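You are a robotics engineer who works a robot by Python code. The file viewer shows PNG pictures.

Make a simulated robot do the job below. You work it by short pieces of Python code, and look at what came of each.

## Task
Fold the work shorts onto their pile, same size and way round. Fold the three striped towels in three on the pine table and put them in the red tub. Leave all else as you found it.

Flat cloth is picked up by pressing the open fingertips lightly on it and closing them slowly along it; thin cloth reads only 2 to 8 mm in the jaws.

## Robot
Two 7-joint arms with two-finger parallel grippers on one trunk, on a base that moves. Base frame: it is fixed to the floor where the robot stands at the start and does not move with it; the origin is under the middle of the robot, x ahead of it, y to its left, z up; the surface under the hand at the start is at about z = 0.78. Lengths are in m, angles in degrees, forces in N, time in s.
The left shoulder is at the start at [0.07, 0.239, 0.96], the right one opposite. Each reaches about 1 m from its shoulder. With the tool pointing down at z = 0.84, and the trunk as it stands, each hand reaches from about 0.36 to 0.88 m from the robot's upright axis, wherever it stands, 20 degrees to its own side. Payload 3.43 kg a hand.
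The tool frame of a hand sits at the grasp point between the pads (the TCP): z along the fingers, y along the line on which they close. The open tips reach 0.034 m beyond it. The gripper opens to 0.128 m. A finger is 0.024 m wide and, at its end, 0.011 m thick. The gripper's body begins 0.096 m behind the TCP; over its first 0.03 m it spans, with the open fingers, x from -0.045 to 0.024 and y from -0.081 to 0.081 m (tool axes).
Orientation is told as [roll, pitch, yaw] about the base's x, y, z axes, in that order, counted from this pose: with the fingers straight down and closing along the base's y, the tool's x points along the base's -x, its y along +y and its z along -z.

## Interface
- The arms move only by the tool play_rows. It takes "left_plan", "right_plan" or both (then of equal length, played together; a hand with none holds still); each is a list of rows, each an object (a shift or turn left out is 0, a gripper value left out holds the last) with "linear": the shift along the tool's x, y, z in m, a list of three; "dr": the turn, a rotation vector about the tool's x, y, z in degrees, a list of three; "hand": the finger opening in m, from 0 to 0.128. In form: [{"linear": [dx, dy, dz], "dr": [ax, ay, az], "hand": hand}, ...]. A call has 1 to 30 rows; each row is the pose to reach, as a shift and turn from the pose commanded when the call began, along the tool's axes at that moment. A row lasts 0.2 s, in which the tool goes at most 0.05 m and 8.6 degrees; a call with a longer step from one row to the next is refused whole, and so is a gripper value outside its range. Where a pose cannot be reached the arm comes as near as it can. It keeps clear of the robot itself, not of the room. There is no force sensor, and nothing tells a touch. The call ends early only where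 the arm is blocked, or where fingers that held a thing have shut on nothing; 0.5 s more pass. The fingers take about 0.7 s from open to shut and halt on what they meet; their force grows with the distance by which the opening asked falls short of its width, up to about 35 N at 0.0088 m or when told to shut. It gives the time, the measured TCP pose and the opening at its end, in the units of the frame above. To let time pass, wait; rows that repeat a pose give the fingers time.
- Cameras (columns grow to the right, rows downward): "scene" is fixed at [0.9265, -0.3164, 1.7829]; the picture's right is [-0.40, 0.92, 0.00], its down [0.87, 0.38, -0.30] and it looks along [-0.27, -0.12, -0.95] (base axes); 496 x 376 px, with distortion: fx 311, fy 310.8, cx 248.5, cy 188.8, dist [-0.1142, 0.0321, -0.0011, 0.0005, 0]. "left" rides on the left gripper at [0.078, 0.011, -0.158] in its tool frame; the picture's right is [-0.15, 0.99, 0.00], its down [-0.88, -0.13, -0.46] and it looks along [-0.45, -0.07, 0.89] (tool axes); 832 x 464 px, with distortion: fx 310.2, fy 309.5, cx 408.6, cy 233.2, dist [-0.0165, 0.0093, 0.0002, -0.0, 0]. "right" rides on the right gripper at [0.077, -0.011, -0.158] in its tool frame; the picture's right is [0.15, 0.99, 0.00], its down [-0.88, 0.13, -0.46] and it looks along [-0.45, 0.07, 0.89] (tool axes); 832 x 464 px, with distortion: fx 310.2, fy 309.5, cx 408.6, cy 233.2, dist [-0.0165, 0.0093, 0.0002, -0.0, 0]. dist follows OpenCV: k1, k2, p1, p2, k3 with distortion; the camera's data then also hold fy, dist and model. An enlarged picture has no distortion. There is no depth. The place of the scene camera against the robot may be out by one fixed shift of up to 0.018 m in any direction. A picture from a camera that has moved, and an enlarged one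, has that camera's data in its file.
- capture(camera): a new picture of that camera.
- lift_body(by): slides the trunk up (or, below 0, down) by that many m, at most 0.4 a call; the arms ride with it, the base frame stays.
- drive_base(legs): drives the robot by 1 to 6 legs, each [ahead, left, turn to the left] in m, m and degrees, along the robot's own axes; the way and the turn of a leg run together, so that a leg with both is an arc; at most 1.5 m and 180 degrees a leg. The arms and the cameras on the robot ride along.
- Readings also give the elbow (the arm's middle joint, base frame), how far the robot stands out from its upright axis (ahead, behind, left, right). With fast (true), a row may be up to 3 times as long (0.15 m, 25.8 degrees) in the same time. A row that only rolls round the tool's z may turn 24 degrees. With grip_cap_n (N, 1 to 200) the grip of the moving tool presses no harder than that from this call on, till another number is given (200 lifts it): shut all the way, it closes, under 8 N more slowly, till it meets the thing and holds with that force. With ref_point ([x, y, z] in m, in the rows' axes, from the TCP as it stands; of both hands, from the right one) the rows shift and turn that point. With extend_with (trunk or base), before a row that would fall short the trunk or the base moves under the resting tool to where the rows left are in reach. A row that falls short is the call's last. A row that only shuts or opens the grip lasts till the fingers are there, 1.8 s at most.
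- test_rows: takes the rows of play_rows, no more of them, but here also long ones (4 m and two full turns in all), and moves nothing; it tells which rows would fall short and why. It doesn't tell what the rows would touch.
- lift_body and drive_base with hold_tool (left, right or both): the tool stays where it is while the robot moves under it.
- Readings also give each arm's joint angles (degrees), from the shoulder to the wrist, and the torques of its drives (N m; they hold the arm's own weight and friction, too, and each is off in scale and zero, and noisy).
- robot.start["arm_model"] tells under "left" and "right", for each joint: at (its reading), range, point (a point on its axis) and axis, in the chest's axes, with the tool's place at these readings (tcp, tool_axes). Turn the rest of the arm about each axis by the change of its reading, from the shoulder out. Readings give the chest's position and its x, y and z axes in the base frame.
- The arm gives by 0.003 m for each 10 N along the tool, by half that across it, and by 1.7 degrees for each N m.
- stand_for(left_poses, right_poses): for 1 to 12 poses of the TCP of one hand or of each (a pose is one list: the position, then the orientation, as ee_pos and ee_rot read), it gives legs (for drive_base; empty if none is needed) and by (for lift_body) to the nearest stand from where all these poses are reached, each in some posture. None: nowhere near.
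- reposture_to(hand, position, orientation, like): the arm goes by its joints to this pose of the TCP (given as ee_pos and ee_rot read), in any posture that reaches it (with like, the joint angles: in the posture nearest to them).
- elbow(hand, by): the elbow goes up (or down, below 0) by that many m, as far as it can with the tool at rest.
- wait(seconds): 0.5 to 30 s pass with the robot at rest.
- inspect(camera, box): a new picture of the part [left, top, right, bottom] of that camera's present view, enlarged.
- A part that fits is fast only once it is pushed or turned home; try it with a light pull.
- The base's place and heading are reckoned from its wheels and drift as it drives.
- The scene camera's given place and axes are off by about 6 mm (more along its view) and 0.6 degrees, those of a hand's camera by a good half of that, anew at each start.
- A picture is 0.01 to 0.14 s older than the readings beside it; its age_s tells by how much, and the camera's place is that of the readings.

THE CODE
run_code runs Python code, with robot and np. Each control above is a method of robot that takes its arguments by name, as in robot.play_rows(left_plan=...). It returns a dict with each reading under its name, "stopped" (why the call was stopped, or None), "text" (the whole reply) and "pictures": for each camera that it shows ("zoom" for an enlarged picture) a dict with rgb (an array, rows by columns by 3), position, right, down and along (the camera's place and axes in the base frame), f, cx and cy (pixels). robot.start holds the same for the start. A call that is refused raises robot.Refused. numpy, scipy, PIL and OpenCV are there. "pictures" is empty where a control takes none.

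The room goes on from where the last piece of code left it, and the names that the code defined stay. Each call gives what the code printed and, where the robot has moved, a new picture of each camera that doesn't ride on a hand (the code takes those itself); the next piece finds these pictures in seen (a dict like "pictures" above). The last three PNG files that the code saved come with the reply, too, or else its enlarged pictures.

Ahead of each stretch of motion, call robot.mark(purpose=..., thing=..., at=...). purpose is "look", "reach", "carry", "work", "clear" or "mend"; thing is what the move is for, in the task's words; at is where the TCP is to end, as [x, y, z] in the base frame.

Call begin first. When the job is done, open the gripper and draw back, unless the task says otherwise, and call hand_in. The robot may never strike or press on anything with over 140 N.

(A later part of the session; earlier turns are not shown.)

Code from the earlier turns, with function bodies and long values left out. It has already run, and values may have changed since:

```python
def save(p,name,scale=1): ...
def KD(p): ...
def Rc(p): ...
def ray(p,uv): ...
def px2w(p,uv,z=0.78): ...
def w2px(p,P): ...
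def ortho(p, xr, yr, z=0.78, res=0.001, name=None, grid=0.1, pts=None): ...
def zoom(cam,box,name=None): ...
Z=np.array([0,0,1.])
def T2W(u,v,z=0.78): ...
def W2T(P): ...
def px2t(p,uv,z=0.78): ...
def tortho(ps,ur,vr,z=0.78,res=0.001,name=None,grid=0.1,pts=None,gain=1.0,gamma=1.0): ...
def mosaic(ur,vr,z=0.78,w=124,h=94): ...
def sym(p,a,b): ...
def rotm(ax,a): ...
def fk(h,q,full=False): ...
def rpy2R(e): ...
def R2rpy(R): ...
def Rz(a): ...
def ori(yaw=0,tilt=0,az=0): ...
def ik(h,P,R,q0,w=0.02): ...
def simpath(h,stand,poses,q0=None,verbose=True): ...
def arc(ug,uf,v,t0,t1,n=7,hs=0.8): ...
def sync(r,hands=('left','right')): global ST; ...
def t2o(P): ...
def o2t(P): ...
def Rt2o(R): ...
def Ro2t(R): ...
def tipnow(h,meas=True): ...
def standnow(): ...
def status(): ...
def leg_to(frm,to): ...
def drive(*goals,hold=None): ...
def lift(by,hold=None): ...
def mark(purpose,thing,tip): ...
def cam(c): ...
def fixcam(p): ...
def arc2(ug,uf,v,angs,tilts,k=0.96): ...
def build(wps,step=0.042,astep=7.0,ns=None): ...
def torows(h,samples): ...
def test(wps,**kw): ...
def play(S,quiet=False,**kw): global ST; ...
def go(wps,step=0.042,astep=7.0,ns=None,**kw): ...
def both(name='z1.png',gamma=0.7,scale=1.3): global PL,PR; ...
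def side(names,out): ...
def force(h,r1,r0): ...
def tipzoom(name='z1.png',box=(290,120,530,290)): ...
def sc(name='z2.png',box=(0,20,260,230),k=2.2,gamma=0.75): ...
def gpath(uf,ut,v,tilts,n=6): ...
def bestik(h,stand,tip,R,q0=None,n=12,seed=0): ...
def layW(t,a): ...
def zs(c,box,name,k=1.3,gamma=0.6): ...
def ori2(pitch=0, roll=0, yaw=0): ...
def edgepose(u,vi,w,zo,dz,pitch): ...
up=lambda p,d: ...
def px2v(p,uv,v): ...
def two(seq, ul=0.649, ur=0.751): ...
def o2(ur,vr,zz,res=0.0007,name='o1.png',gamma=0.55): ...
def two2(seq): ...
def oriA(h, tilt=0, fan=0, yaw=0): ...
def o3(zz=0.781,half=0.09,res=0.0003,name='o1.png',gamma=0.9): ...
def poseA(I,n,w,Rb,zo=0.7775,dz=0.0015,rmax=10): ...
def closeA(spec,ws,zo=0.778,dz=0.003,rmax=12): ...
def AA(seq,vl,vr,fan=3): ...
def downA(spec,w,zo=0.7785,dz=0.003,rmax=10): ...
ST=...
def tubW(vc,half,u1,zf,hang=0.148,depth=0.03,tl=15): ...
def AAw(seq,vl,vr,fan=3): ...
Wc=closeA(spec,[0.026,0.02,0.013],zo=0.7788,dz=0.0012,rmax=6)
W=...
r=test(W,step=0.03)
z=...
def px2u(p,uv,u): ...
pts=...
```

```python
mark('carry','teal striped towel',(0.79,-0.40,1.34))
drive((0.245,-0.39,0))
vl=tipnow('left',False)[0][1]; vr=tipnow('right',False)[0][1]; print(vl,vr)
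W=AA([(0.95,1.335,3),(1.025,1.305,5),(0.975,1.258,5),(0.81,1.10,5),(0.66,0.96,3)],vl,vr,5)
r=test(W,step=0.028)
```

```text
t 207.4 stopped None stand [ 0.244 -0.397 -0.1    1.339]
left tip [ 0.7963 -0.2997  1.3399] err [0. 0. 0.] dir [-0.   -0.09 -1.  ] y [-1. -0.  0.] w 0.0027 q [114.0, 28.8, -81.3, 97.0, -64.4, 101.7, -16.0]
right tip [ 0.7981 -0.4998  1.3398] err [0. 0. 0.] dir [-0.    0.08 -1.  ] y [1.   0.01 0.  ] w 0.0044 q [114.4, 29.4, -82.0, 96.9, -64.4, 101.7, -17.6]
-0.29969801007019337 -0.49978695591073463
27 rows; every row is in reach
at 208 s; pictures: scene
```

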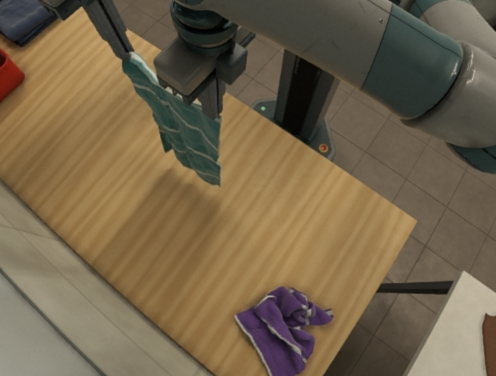

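```python
s=seen['scene']; print(px2v(s,[[220,185]],-0.275).round(3),px2v(s,[[165,152]],-0.505).round(3))
mark('work','teal striped towel',(0.66,-0.40,0.96))
go(AA([(0.93,1.34,3),(1.025,1.315,5)],vl,vr,5),step=0.028,ns=[5,5])
go(AA([(0.975,1.258,5),(0.81,1.10,5),(0.66,0.96,3)],vl,vr,5),step=0.028,ns=[4,0,0])
both(); z=sc(box=(110,80,330,290))
```

```text
[[ 0.839 -0.275  1.106]] [[ 0.828 -0.505  0.963]]
t 212.0 stopped None stand [ 0.244 -0.397 -0.1    1.339]
left tip [ 1.0253 -0.2989  1.3151] err [0.3 0.8 0.1] dir [ 0.08 -0.09 -0.99] y [-1.   -0.   -0.09] w 0.0027 q [108.7, 10.3, -85.9, 44.8, -80.9, 101.0, -53.3]
right tip [ 1.0247 -0.499   1.3152] err [-0.3  0.8  0.2] dir [ 0.08  0.09 -0.99] y [ 1.   -0.    0.09] w 0.0044 q [108.9, 11.0, -86.4, 45.5, -80.6, 100.9, -53.6]
t 216.9 stopped None stand [ 0.244 -0.397 -0.1    1.339]
left tip [ 0.6599 -0.2983  0.9599] err [-0.1  1.4 -0.1] dir [ 0.05 -0.08 -1.  ] y [-1.   -0.   -0.05] w 0.0027 q [81.5, 33.9, -101.6, 134.7, -110.8, 79.5, 13.2]
right tip [ 0.6595 -0.4985  0.9591] err [-0.5  1.3 -0.9] dir [ 0.05  0.09 -0.99] y [1.   0.   0.05] w 0.0044 q [81.5, 35.1, -101.8, 135.2, -111.1, 79.0, 12.1]
at 218 s; pictures: scene, z1.png, z2.png
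```

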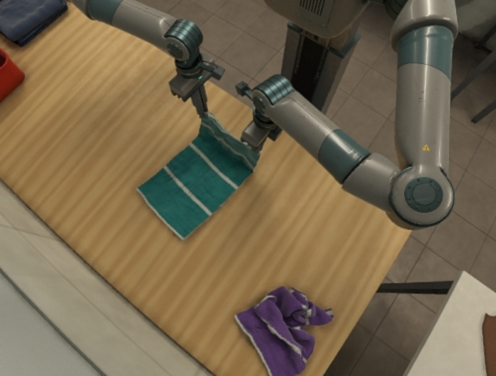

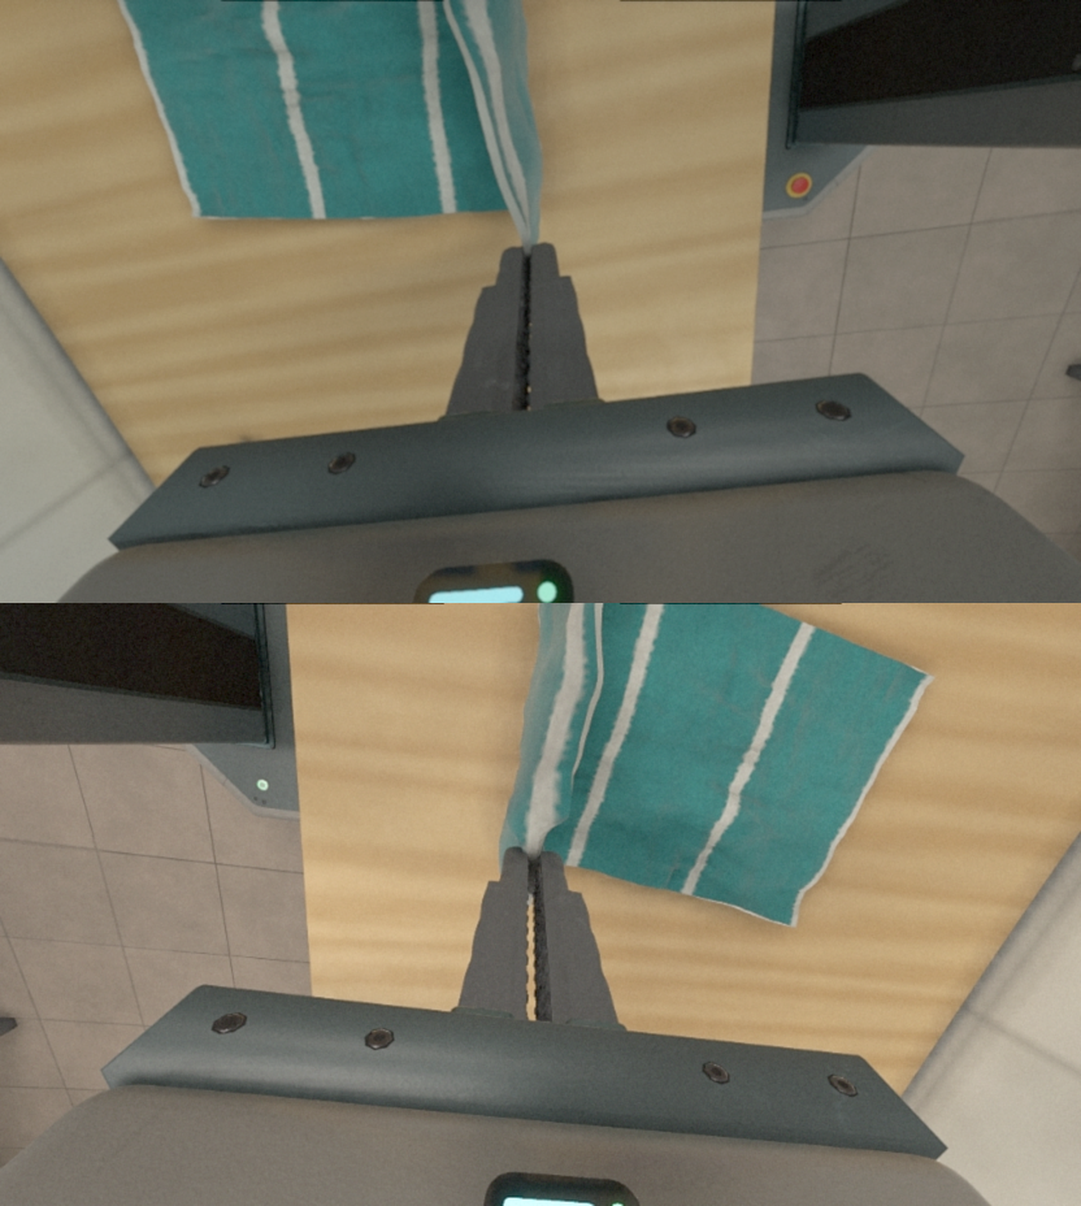

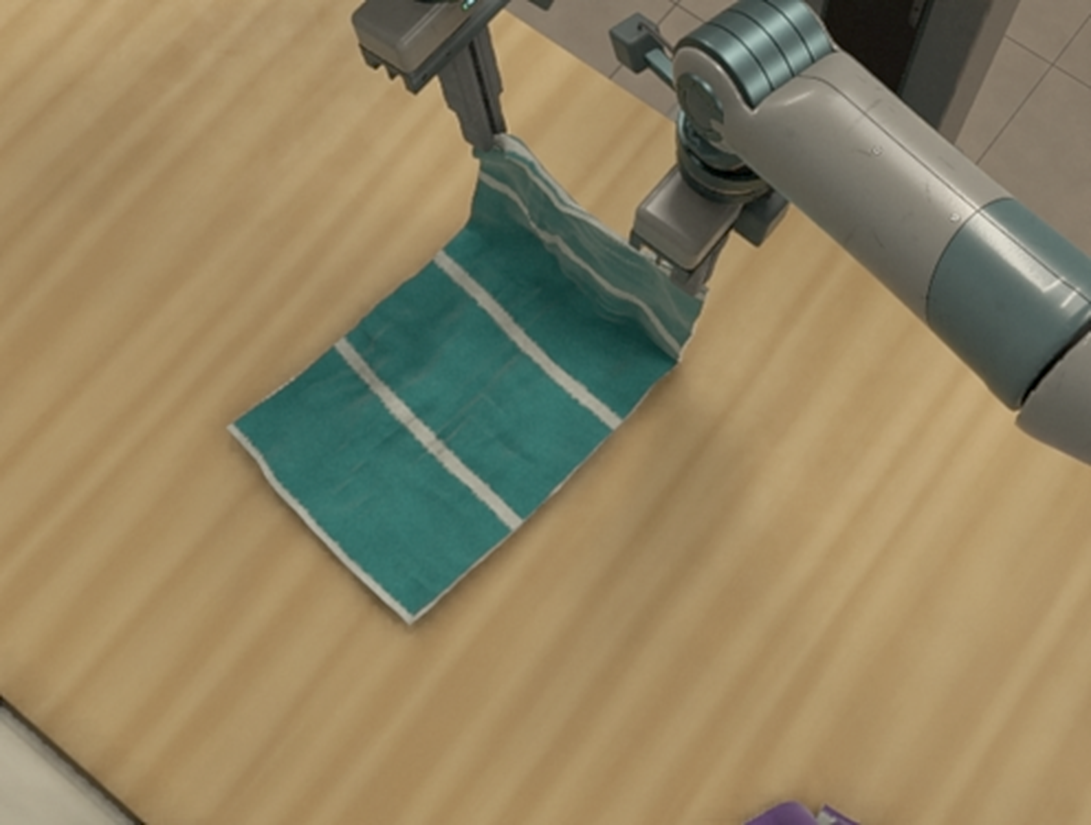

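```python
print('scene',px2t(z,np.array([[228,428],[411,625],[339,342],[517,526],[439,255],[620,424]])/2.2,0.782).round(3))
print('R',px2t(PR,np.array([[795,927-603],[933,677-603],[687,893-603],[808,624-603],[573,864-603]])/1.3,0.782).round(3))
print('L',px2t(PL,np.array([[195,217],[320,218],[449,212]])/1.3,0.782).round(3))
tortho(z,(0.55,1.1),(-0.65,-0.2),z=0.782,res=0.0007,name='o1.png',grid=0.05)
```

```text
scene [[ 0.959 -0.584  0.782]
 [ 0.992 -0.341  0.782]
 [ 0.838 -0.561  0.782]
 [ 0.872 -0.323  0.782]
 [ 0.716 -0.545  0.782]
 [ 0.745 -0.309  0.782]]
R [[ 0.975 -0.579  0.782]
 [ 1.002 -0.333  0.782]
 [ 0.842 -0.556  0.782]
 [ 0.874 -0.314  0.782]
 [ 0.719 -0.54   0.782]]
L [[ 1.003 -0.338  0.782]
 [ 0.876 -0.32   0.782]
 [ 0.75  -0.308  0.782]]
at 218 s; pictures: o1.png
```

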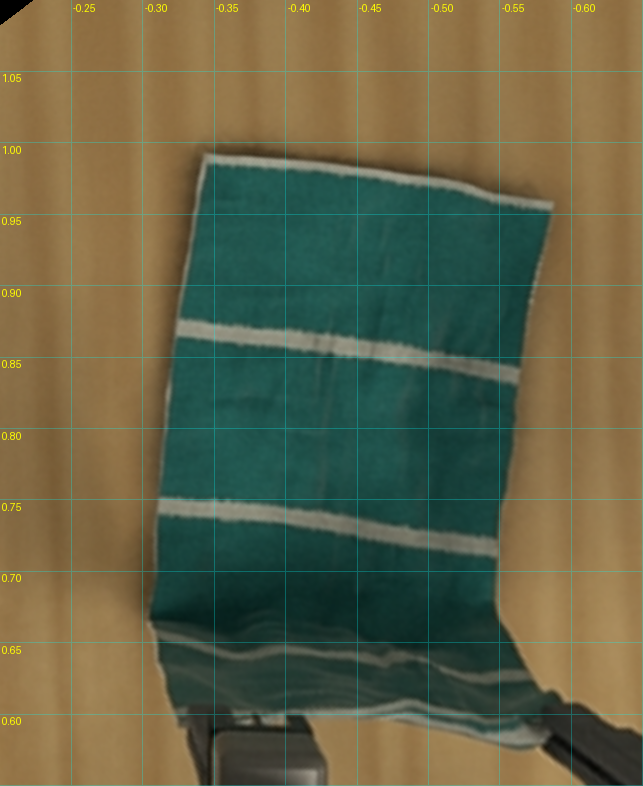

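```python
def frame(C,ang):
    a=np.array([np.cos(np.radians(ang)),np.sin(np.radians(ang)),0]); b=np.array([-a[1],a[0],0]); C=np.array([C[0],C[1],0])
    return lambda x,y,zz:C+a*x+b*y+Z*zz
F=frame((0.733,-0.424),-7.5); ya=-7.5
W={'left':[(F(-0.105,0.108,0.932),oriA('left',0,5,-4)),(F(-0.03,0.106,0.868),oriA('left',-16,4,ya)),(F(0.055,0.106,0.798),oriA('left',-32,4,ya))],
   'right':[(F(-0.108,-0.093,0.922),oriA('right',0,5,-4)),(F(-0.04,-0.098,0.86),oriA('right',-16,4,ya)),(F(0.036,-0.098,0.799),oriA('right',-32,4,ya))]}
r=test(W,step=0.022)
if 'short' not in r['text']:
    mark('work','teal striped towel',F(0.046,0,0.798))
    go(W,step=0.022,ns=[3,0,0]); both(); z=sc(box=(110,100,290,270))
```

```text
13 rows; every row is in reach
t 221.3 stopped None stand [ 0.244 -0.397 -0.1    1.339]
left tip [ 0.8008 -0.3259  0.7978] err [-0.5  0.2 -0.2] dir [-0.53 -0.   -0.85] y [-0.84  0.11  0.53] w 0.0027 q [68.1, 8.7, -101.2, 51.8, -76.0, 88.5, -54.4]
right tip [ 0.755  -0.5258  0.7982] err [-0.9  0.  -0.8] dir [-0.51  0.14 -0.85] y [ 0.84 -0.11 -0.53] w 0.0042 q [67.2, 25.0, -100.3, 73.0, -75.5, 79.8, -37.4]
at 221 s; pictures: scene, z1.png, z2.png
```

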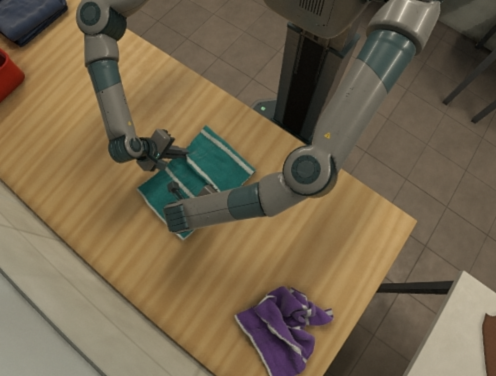

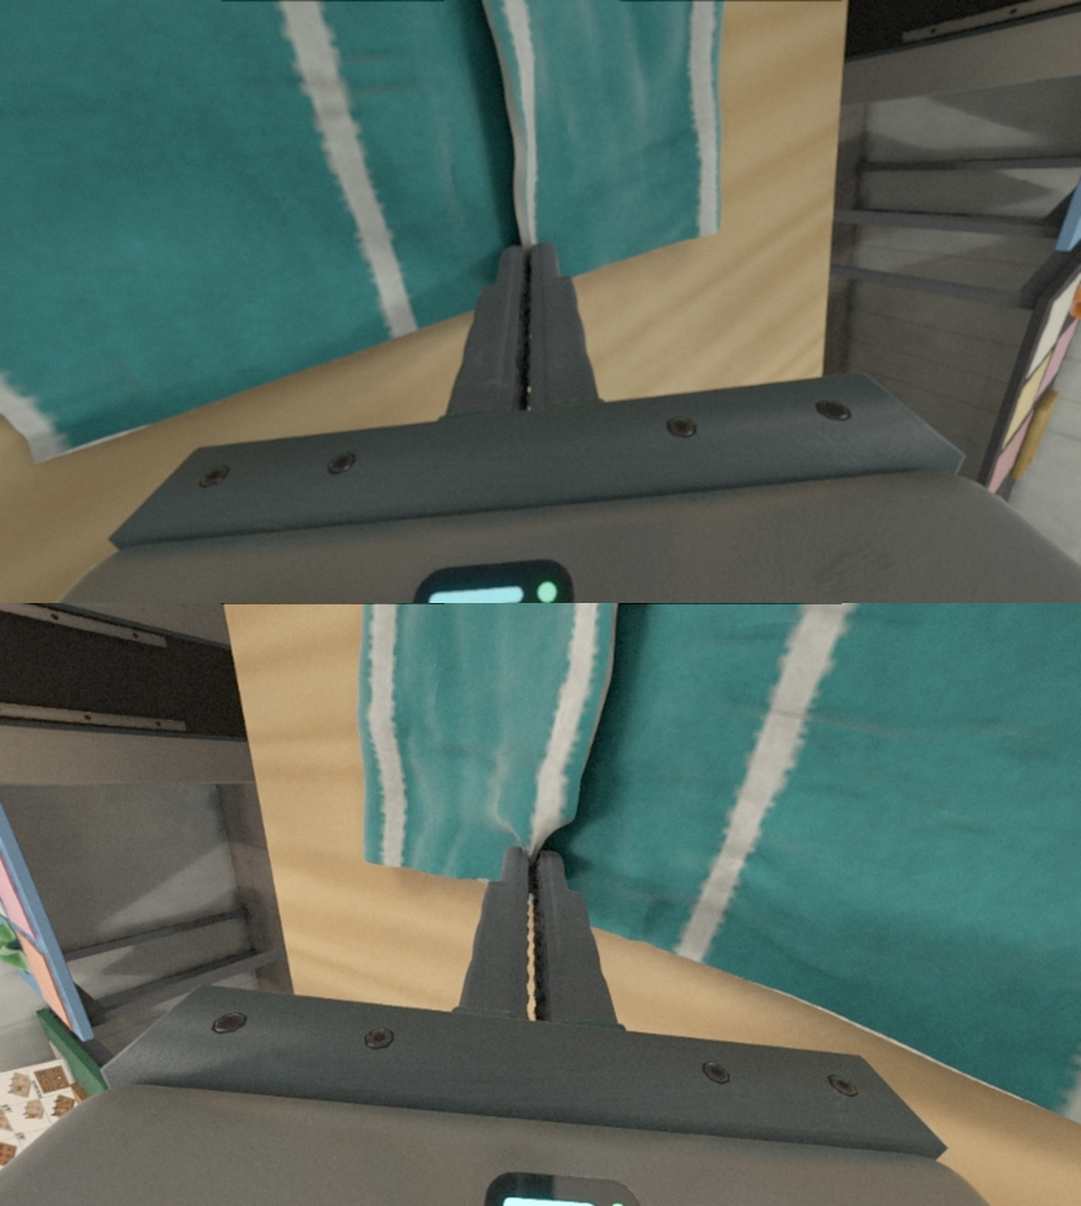

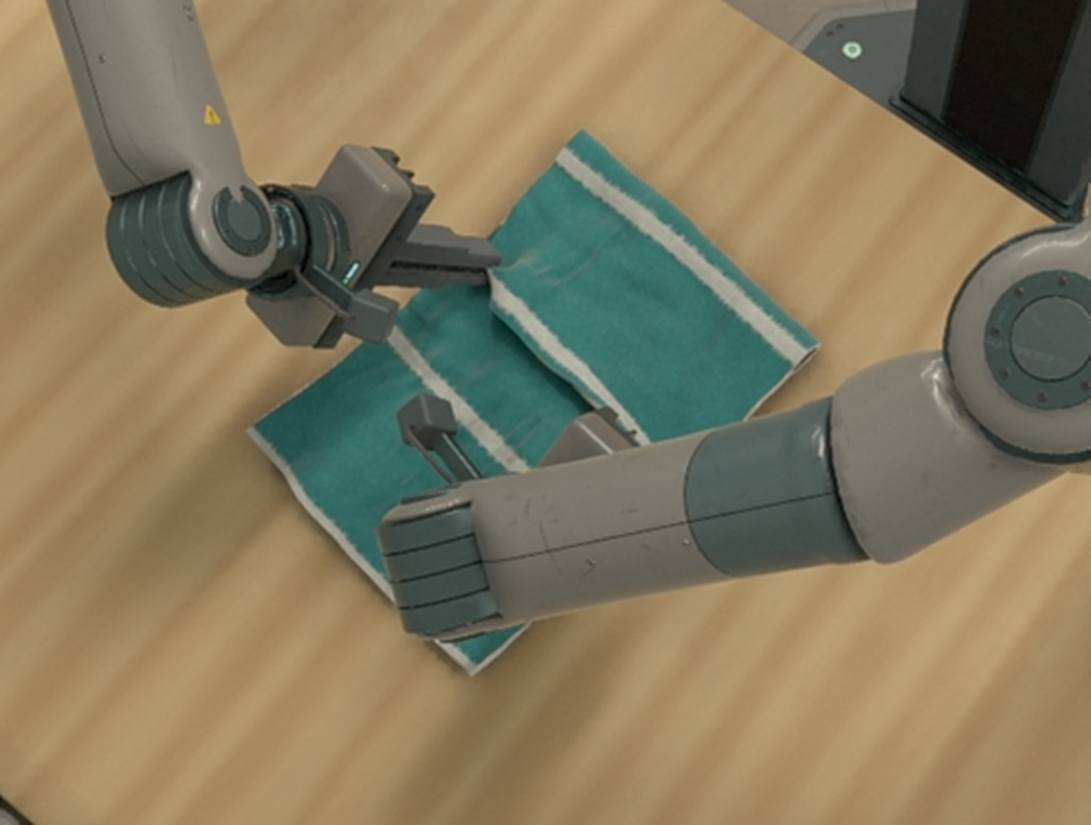

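```python
print('fold',px2t(z,np.array([[582,129],[821,346],[246,431],[472,675]])/2.2,0.785).round(3))
W={'left':[(F(0.057,0.106,0.802),oriA('left',-32,4,ya),0.02),(F(0.085,0.106,0.825),oriA('left',-24,3,ya),0.028),(F(0.245,0.100,0.882),oriA('left',-2,2,ya),0.036)],
   'right':[(F(0.038,-0.098,0.803),oriA('right',-32,4,ya),0.02),(F(0.075,-0.098,0.822),oriA('right',-24,3,ya),0.028),(F(0.245,-0.102,0.882),oriA('right',-2,2,ya),0.036)]}
r=test(W,ns=[2,2,0])
if 'short' not in r['text']:
    mark('reach','teal striped towel',F(0.245,0,0.812))
    go(W,ns=[2,2,0]); lift(-0.07); status(); both(); o3(0.783); both(); z=sc(box=(110,100,290,270))
```

```text
fold [[ 0.627 -0.547  0.785]
 [ 0.658 -0.295  0.785]
 [ 0.959 -0.584  0.785]
 [ 0.993 -0.341  0.785]]
10 rows; every row is in reach
t 224.3 stopped None stand [ 0.244 -0.397 -0.1    1.339]
left tip [ 0.9894 -0.3564  0.882 ] err [ 0.4  0.4 -0. ] dir [-0.05 -0.03 -1.  ] y [-0.99  0.13  0.04] w 0.0344 q [78.3, 4.7, -99.4, 45.9, -88.4, 75.0, -55.6]
right tip [ 0.9622 -0.5565  0.882 ] err [-0.4  0.6 -0. ] dir [-0.03  0.04 -1.  ] y [ 0.99 -0.13 -0.04] w 0.0347 q [78.7, 22.6, -99.2, 65.8, -91.3, 73.0, -38.6]
t 225.8 stopped None stand [ 0.244 -0.397 -0.1    1.268]
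left tip [ 0.9891 -0.3557  0.8124] err [0. 0. 0.] dir [-0.04 -0.03 -1.  ] y [-0.99  0.13  0.04] w 0.0344 q [79.0, 4.9, -101.0, 46.4, -87.0, 74.2, -55.4]
right tip [ 0.9619 -0.5565  0.8123] err [0. 0. 0.] dir [-0.03  0.04 -1.  ] y [ 0.99 -0.13 -0.04] w 0.0347 q [79.6, 22.5, -100.8, 66.0, -90.1, 72.1, -38.5]
at 226 s; pictures: scene, o1.png, z1.png, z2.png
```

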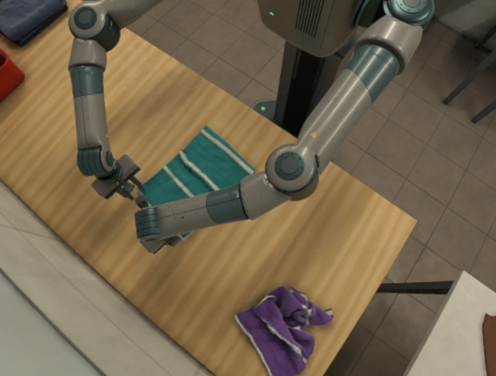

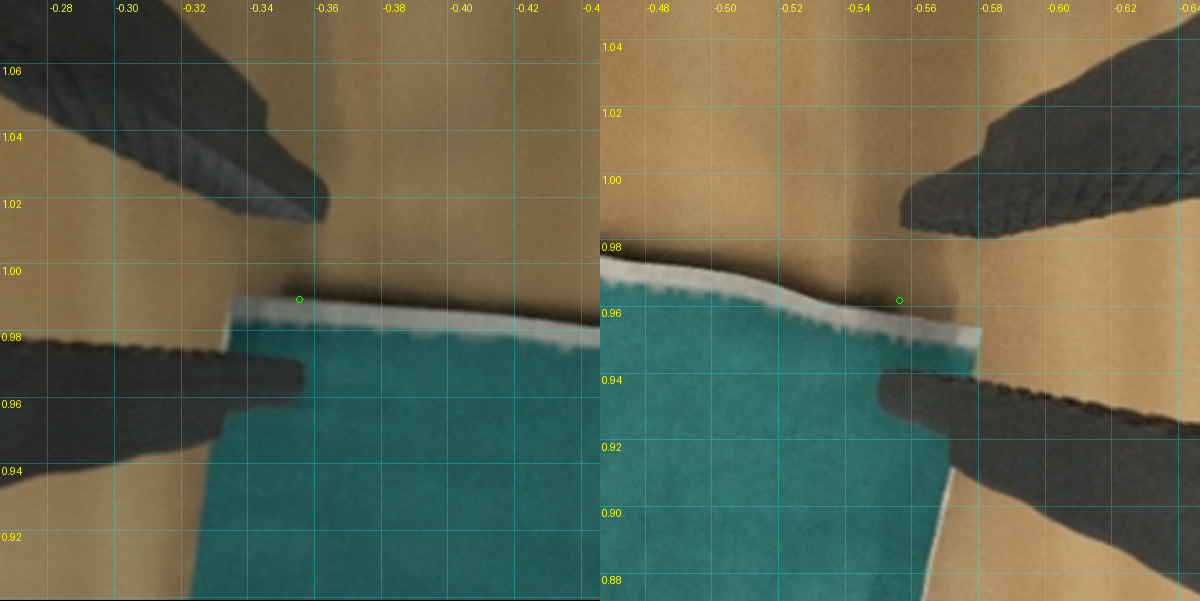

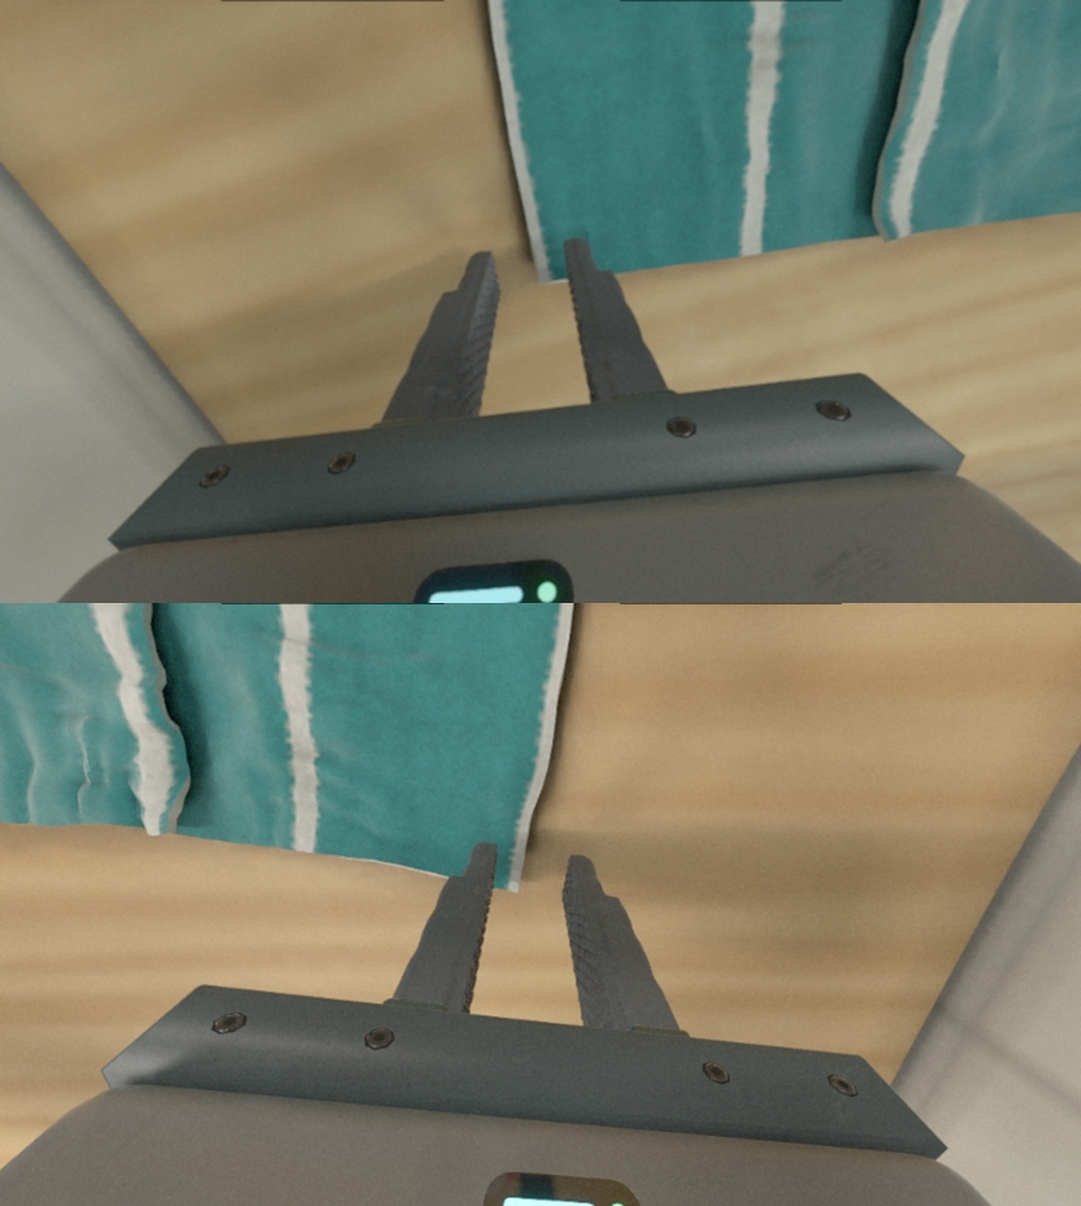

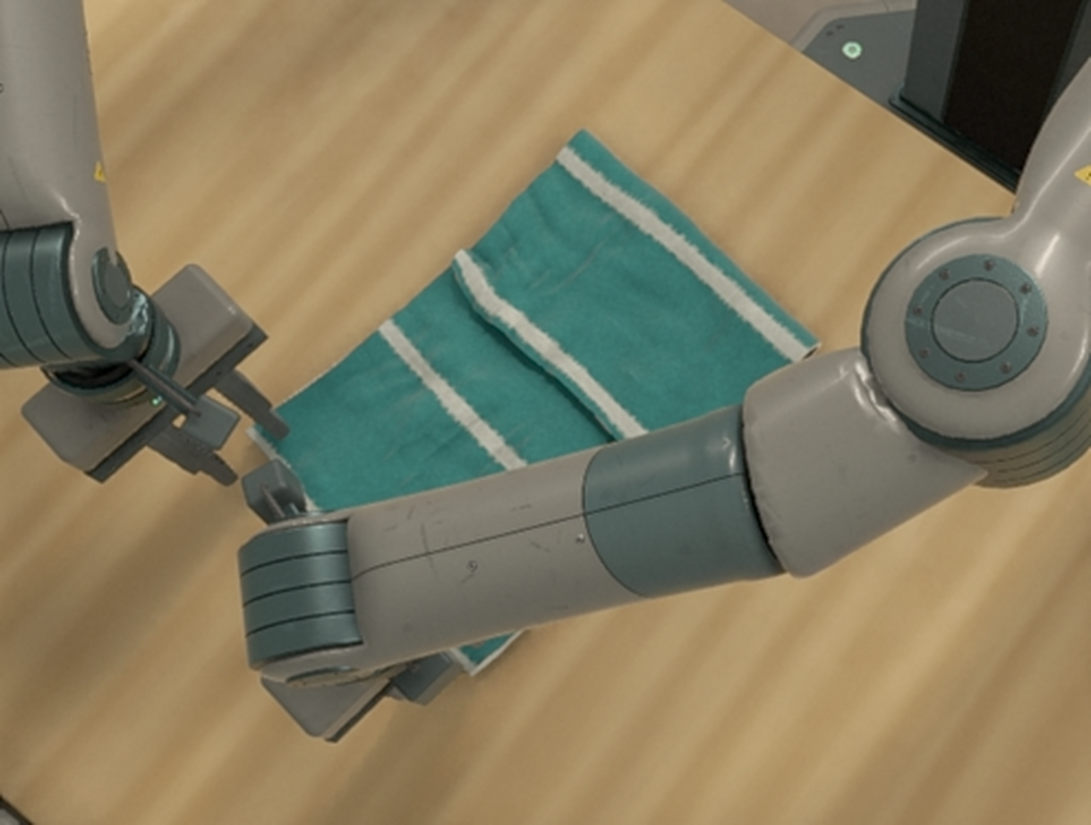

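```python
nl=np.array([0.995,-0.09]); nr=np.array([0.985,-0.17])
spec={'left':(np.array([0.989,-0.355])-0.026*nl,nl,oriA('left',0,2,-5.5)),'right':(np.array([0.957,-0.562])-0.026*nr,nr,oriA('right',0,2,-9.5))}
W=downA(spec,0.033,zo=0.7785,dz=0.0022); Wc=closeA(spec,[0.027,0.02,0.013],zo=0.7785,dz=0.0022,rmax=7)
for h in W: W[h][0]=up(W[h][1],0.012)
r=test({h:W[h]+Wc[h] for h in W},ns=[2,2,1,2,2,2]); r0=ST
if 'short' not in r['text']:
    r1=go(W,ns=[2,2]); print([force(h,r1,r0).round(1) for h in W]); tipzoom('z2.png',box=(320,130,500,250))
    mark('work','teal striped towel',F(0.19,0,0.825))
    go(Wc,ns=[1,2,2,2]); tipzoom('z3.png',box=(320,130,500,250))
    print([ (Rz(7.5)@(tipnow(h)[0]-F(0,0,0))).round(3) for h in W])
    Wl={'left':[(F(0.218,0.099,0.795),oriA('left',-5,2,ya)),(F(0.19,0.099,0.828),oriA('left',-2,3,ya))],'right':[(F(0.213,-0.107,0.795),oriA('right',-5,2,ya)),(F(0.187,-0.107,0.828),oriA('right',-2,3,ya))]}
    go(Wl,step=0.014); tipzoom('z1.png',box=(290,100,530,270))
```

```text
11 rows; every row is in reach
t 227.0 stopped None stand [ 0.244 -0.397 -0.1    1.268]
left tip [ 0.9797 -0.3543  0.7828] err [ 0.2 -0.1  2.8] dir [-0.06 -0.02 -1.  ] y [-0.99  0.1   0.06] w 0.0344 q [76.4, 3.5, -101.5, 43.2, -87.2, 73.5, -55.3]
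right tip [ 0.9478 -0.5608  0.7821] err [ 0.2 -0.5  2.1] dir [-0.06  0.05 -1.  ] y [ 0.98 -0.16 -0.06] w 0.0347 q [76.9, 22.6, -101.1, 64.9, -90.2, 70.9, -37.9]
[array([ 1.9, -0.2,  6.4]), array([0.8, 0.1, 5.9])]
t 229.1 stopped None stand [ 0.244 -0.397 -0.1    1.268]
left tip [ 0.9694 -0.3544  0.7858] err [ 3.3 -1.5  6.5] dir [-0.11 -0.03 -0.99] y [-0.99  0.1   0.11] w 0.0055 q [76.3, 3.4, -100.8, 42.5, -85.6, 75.8, -56.2]
right tip [ 0.9359 -0.5581  0.7828] err [1.5 0.  3.5] dir [-0.11  0.06 -0.99] y [ 0.98 -0.16 -0.12] w 0.0029 q [76.6, 22.4, -100.5, 64.2, -87.9, 72.9, -39.1]
[array([0.225, 0.1  , 0.786]), array([ 0.219, -0.106,  0.783])]
t 230.9 stopped None stand [ 0.244 -0.397 -0.1    1.268]
left tip [ 0.9341 -0.351   0.8275] err [-0.2 -0.3 -0.5] dir [-0.04 -0.04 -1.  ] y [-0.99  0.14  0.03] w 0.0029 q [81.2, 13.4, -102.0, 68.4, -89.9, 72.9, -42.2]
right tip [ 0.9044 -0.5548  0.8273] err [ 0.  -0.3 -0.7] dir [-0.03  0.06 -1.  ] y [ 0.99 -0.13 -0.03] w 0.0027 q [80.8, 29.3, -101.3, 83.3, -93.4, 71.5, -28.0]
at 231 s; pictures: scene, z2.png, z3.png, z1.png
```

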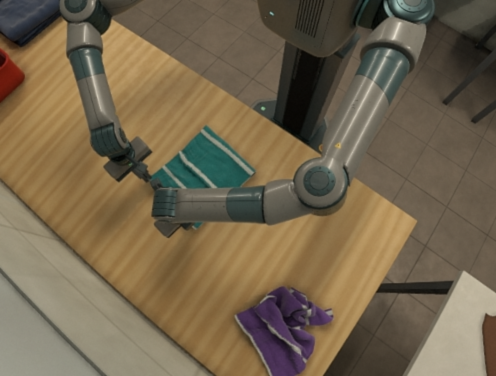

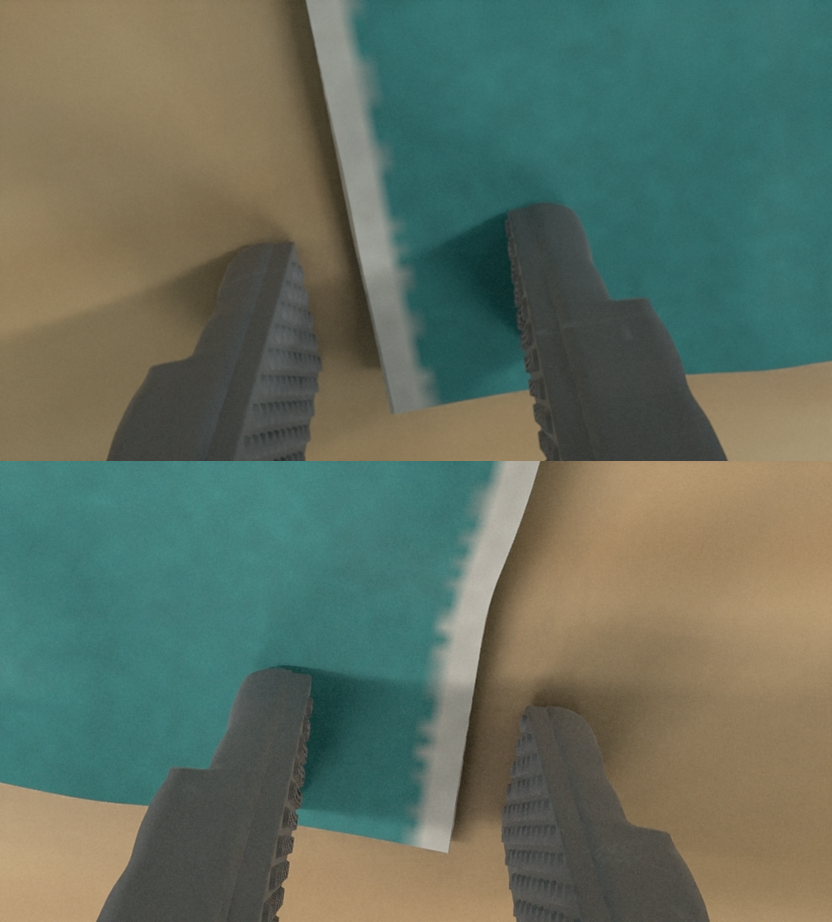

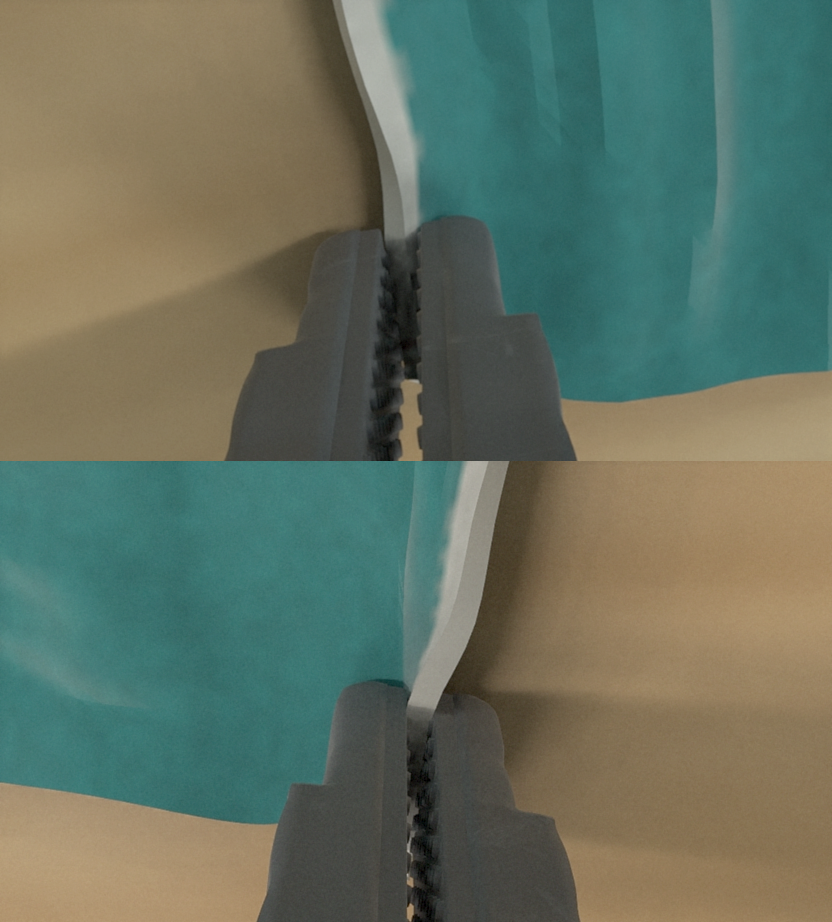

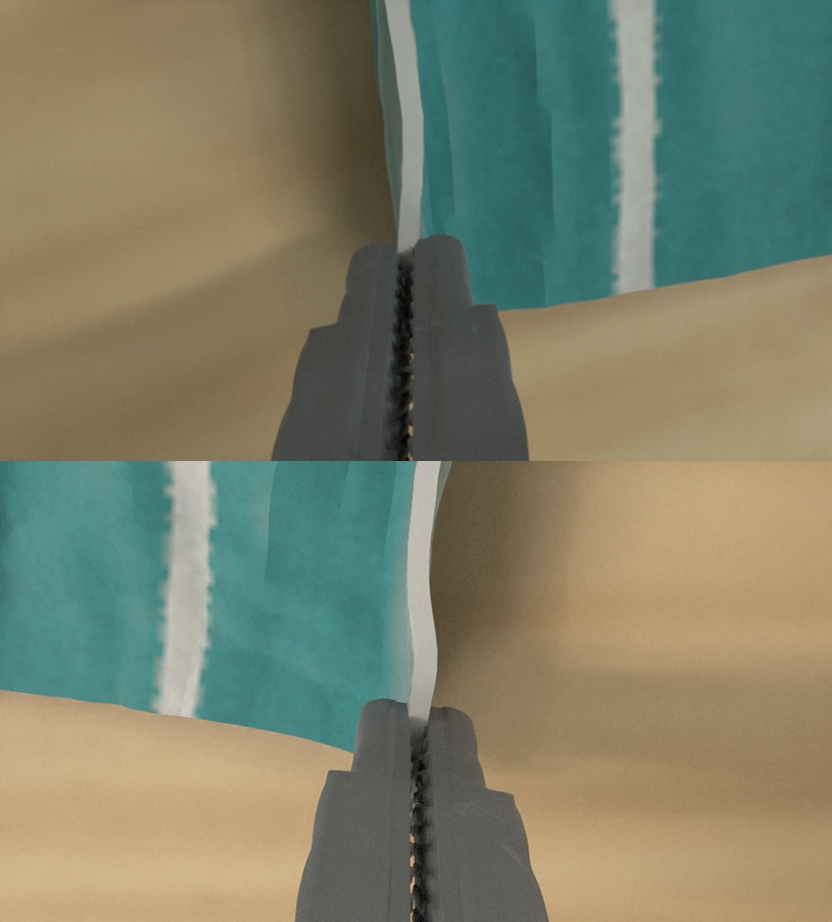

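```python
for tt in [28,22,16,10]:
    W={'left':[(F(0.09,0.100,0.922),oriA('left',4,3,ya)),(F(0.0,0.101,0.862),oriA('left',0.6*tt,3,ya)),(F(-0.087,0.102,0.803),oriA('left',tt,3,ya))],
       'right':[(F(0.092,-0.107,0.915),oriA('right',4,3,ya)),(F(0.006,-0.107,0.858),oriA('right',0.6*tt,3,ya)),(F(-0.078,-0.107,0.803),oriA('right',tt,3,ya))]}
    r=test(W,step=0.022)
    if 'short' not in r['text']: break
print(tt)
if 'short' not in r['text']:
    mark('work','teal striped towel',F(-0.082,0,0.803))
    go(W,step=0.022); both(); z=sc(box=(130,90,290,250))
```

```text
17 rows; every row is in reach
28
t 234.9 stopped None stand [ 0.244 -0.397 -0.1    1.269]
left tip [ 0.66   -0.3111  0.8011] err [-0.1  0.4 -1.9] dir [ 0.46 -0.12 -0.88] y [-0.87  0.12 -0.47] w 0.0029 q [68.5, 27.9, -118.8, 139.2, -159.7, 89.9, 23.1]
right tip [ 0.6415 -0.52    0.8015] err [-0.2 -0.1 -1.5] dir [ 0.47 -0.01 -0.88] y [ 0.88 -0.11  0.47] w 0.0025 q [65.7, 28.8, -118.6, 142.0, -159.1, 99.6, 36.6]
at 235 s; pictures: scene, z1.png, z2.png
```

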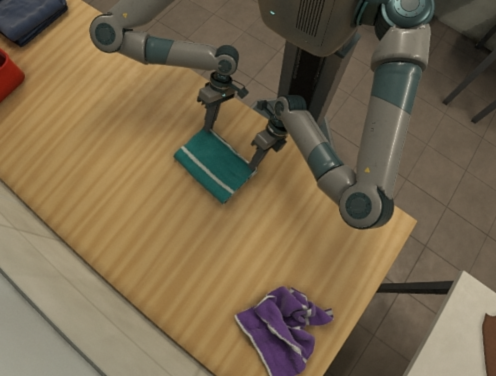

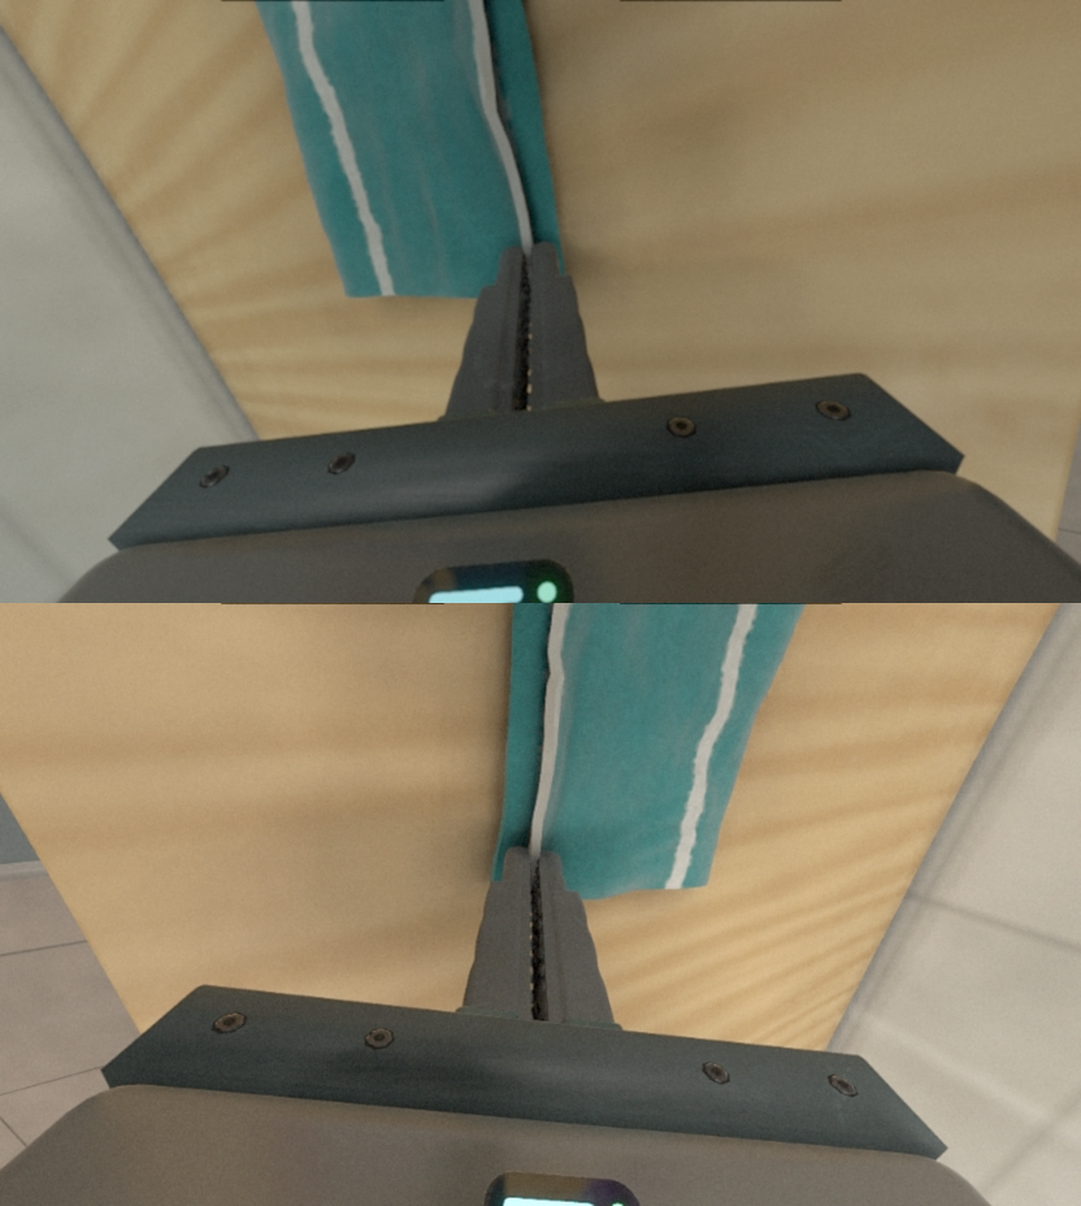

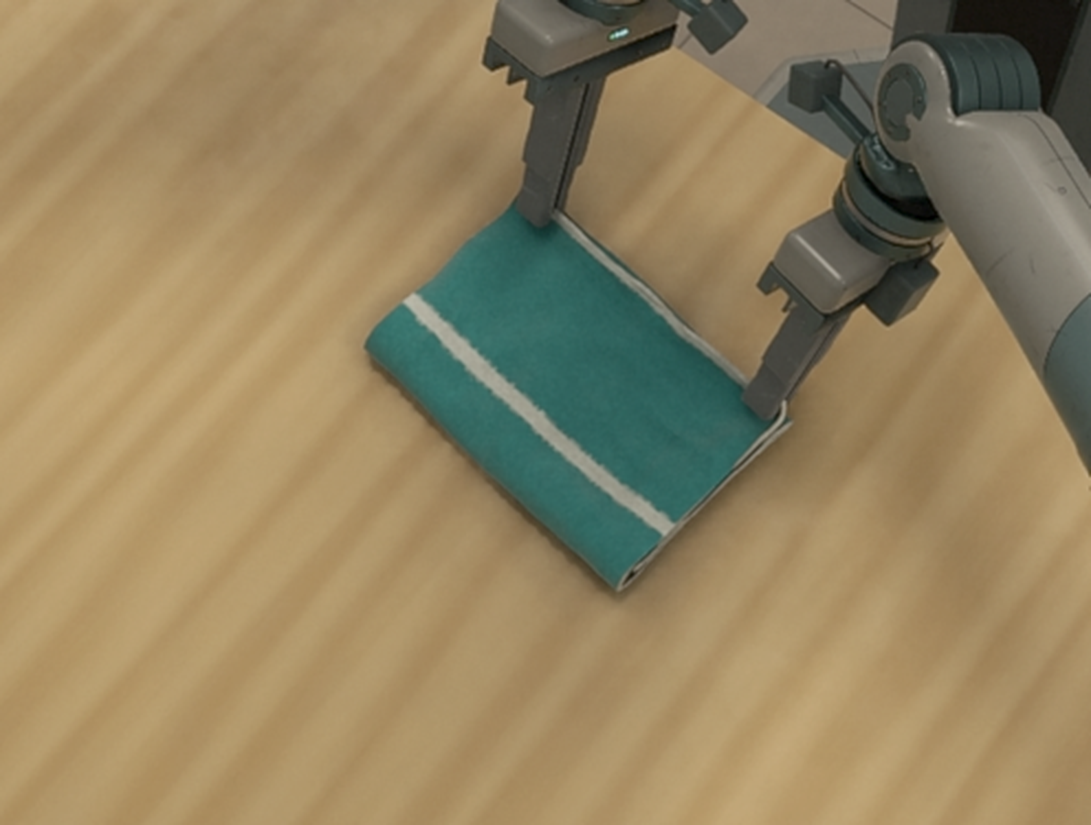

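```python
def FF(F,ya,seq,yl,yr,fan=3):
    return {'left':[(F(x,yl,zz),oriA('left',t,fan,ya),w) for x,zz,t,w in seq],'right':[(F(x,yr,zz),oriA('right',t,fan,ya),w) for x,zz,t,w in seq]}
W={'left':[(F(-0.089,0.102,0.807),oriA('left',25,3,ya),0.016),(F(-0.094,0.099,0.826),oriA('left',15,3,ya),0.035),(F(-0.078,0.093,0.835),oriA('left',7,3,ya),0.056)],
   'right':[(F(-0.081,-0.107,0.807),oriA('right',25,3,ya),0.016),(F(-0.092,-0.105,0.826),oriA('right',15,3,ya),0.035),(F(-0.076,-0.102,0.835),oriA('right',7,3,ya),0.056)]}
r=test(W,ns=[2,2,2])
if 'short' not in r['text']:
    mark('clear','teal striped towel',F(-0.077,0,0.835))
    go(W,ns=[2,2,2]); ST=robot.wait(seconds=1.0); both(); o3(0.79,0.12,0.0004); both(); z=sc(box=(155,110,275,220))
```

```text
6 rows; every row is in reach
t 237.2 stopped None stand [ 0.244 -0.397 -0.1    1.268]
left tip [ 0.6677 -0.3203  0.8336] err [-0.1  1.3 -1.4] dir [ 0.12 -0.07 -0.99] y [-0.98  0.13 -0.13] w 0.0561 q [79.3, 28.3, -109.6, 130.9, -121.7, 76.5, 10.9]
right tip [ 0.6445 -0.5163  0.8336] err [ 0.1 -1.1 -1.4] dir [ 0.13  0.04 -0.99] y [ 0.98 -0.13  0.12] w 0.0556 q [75.5, 34.6, -107.9, 137.0, -125.5, 81.7, 24.5]
at 238 s; pictures: scene, o1.png, z1.png, z2.png
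```

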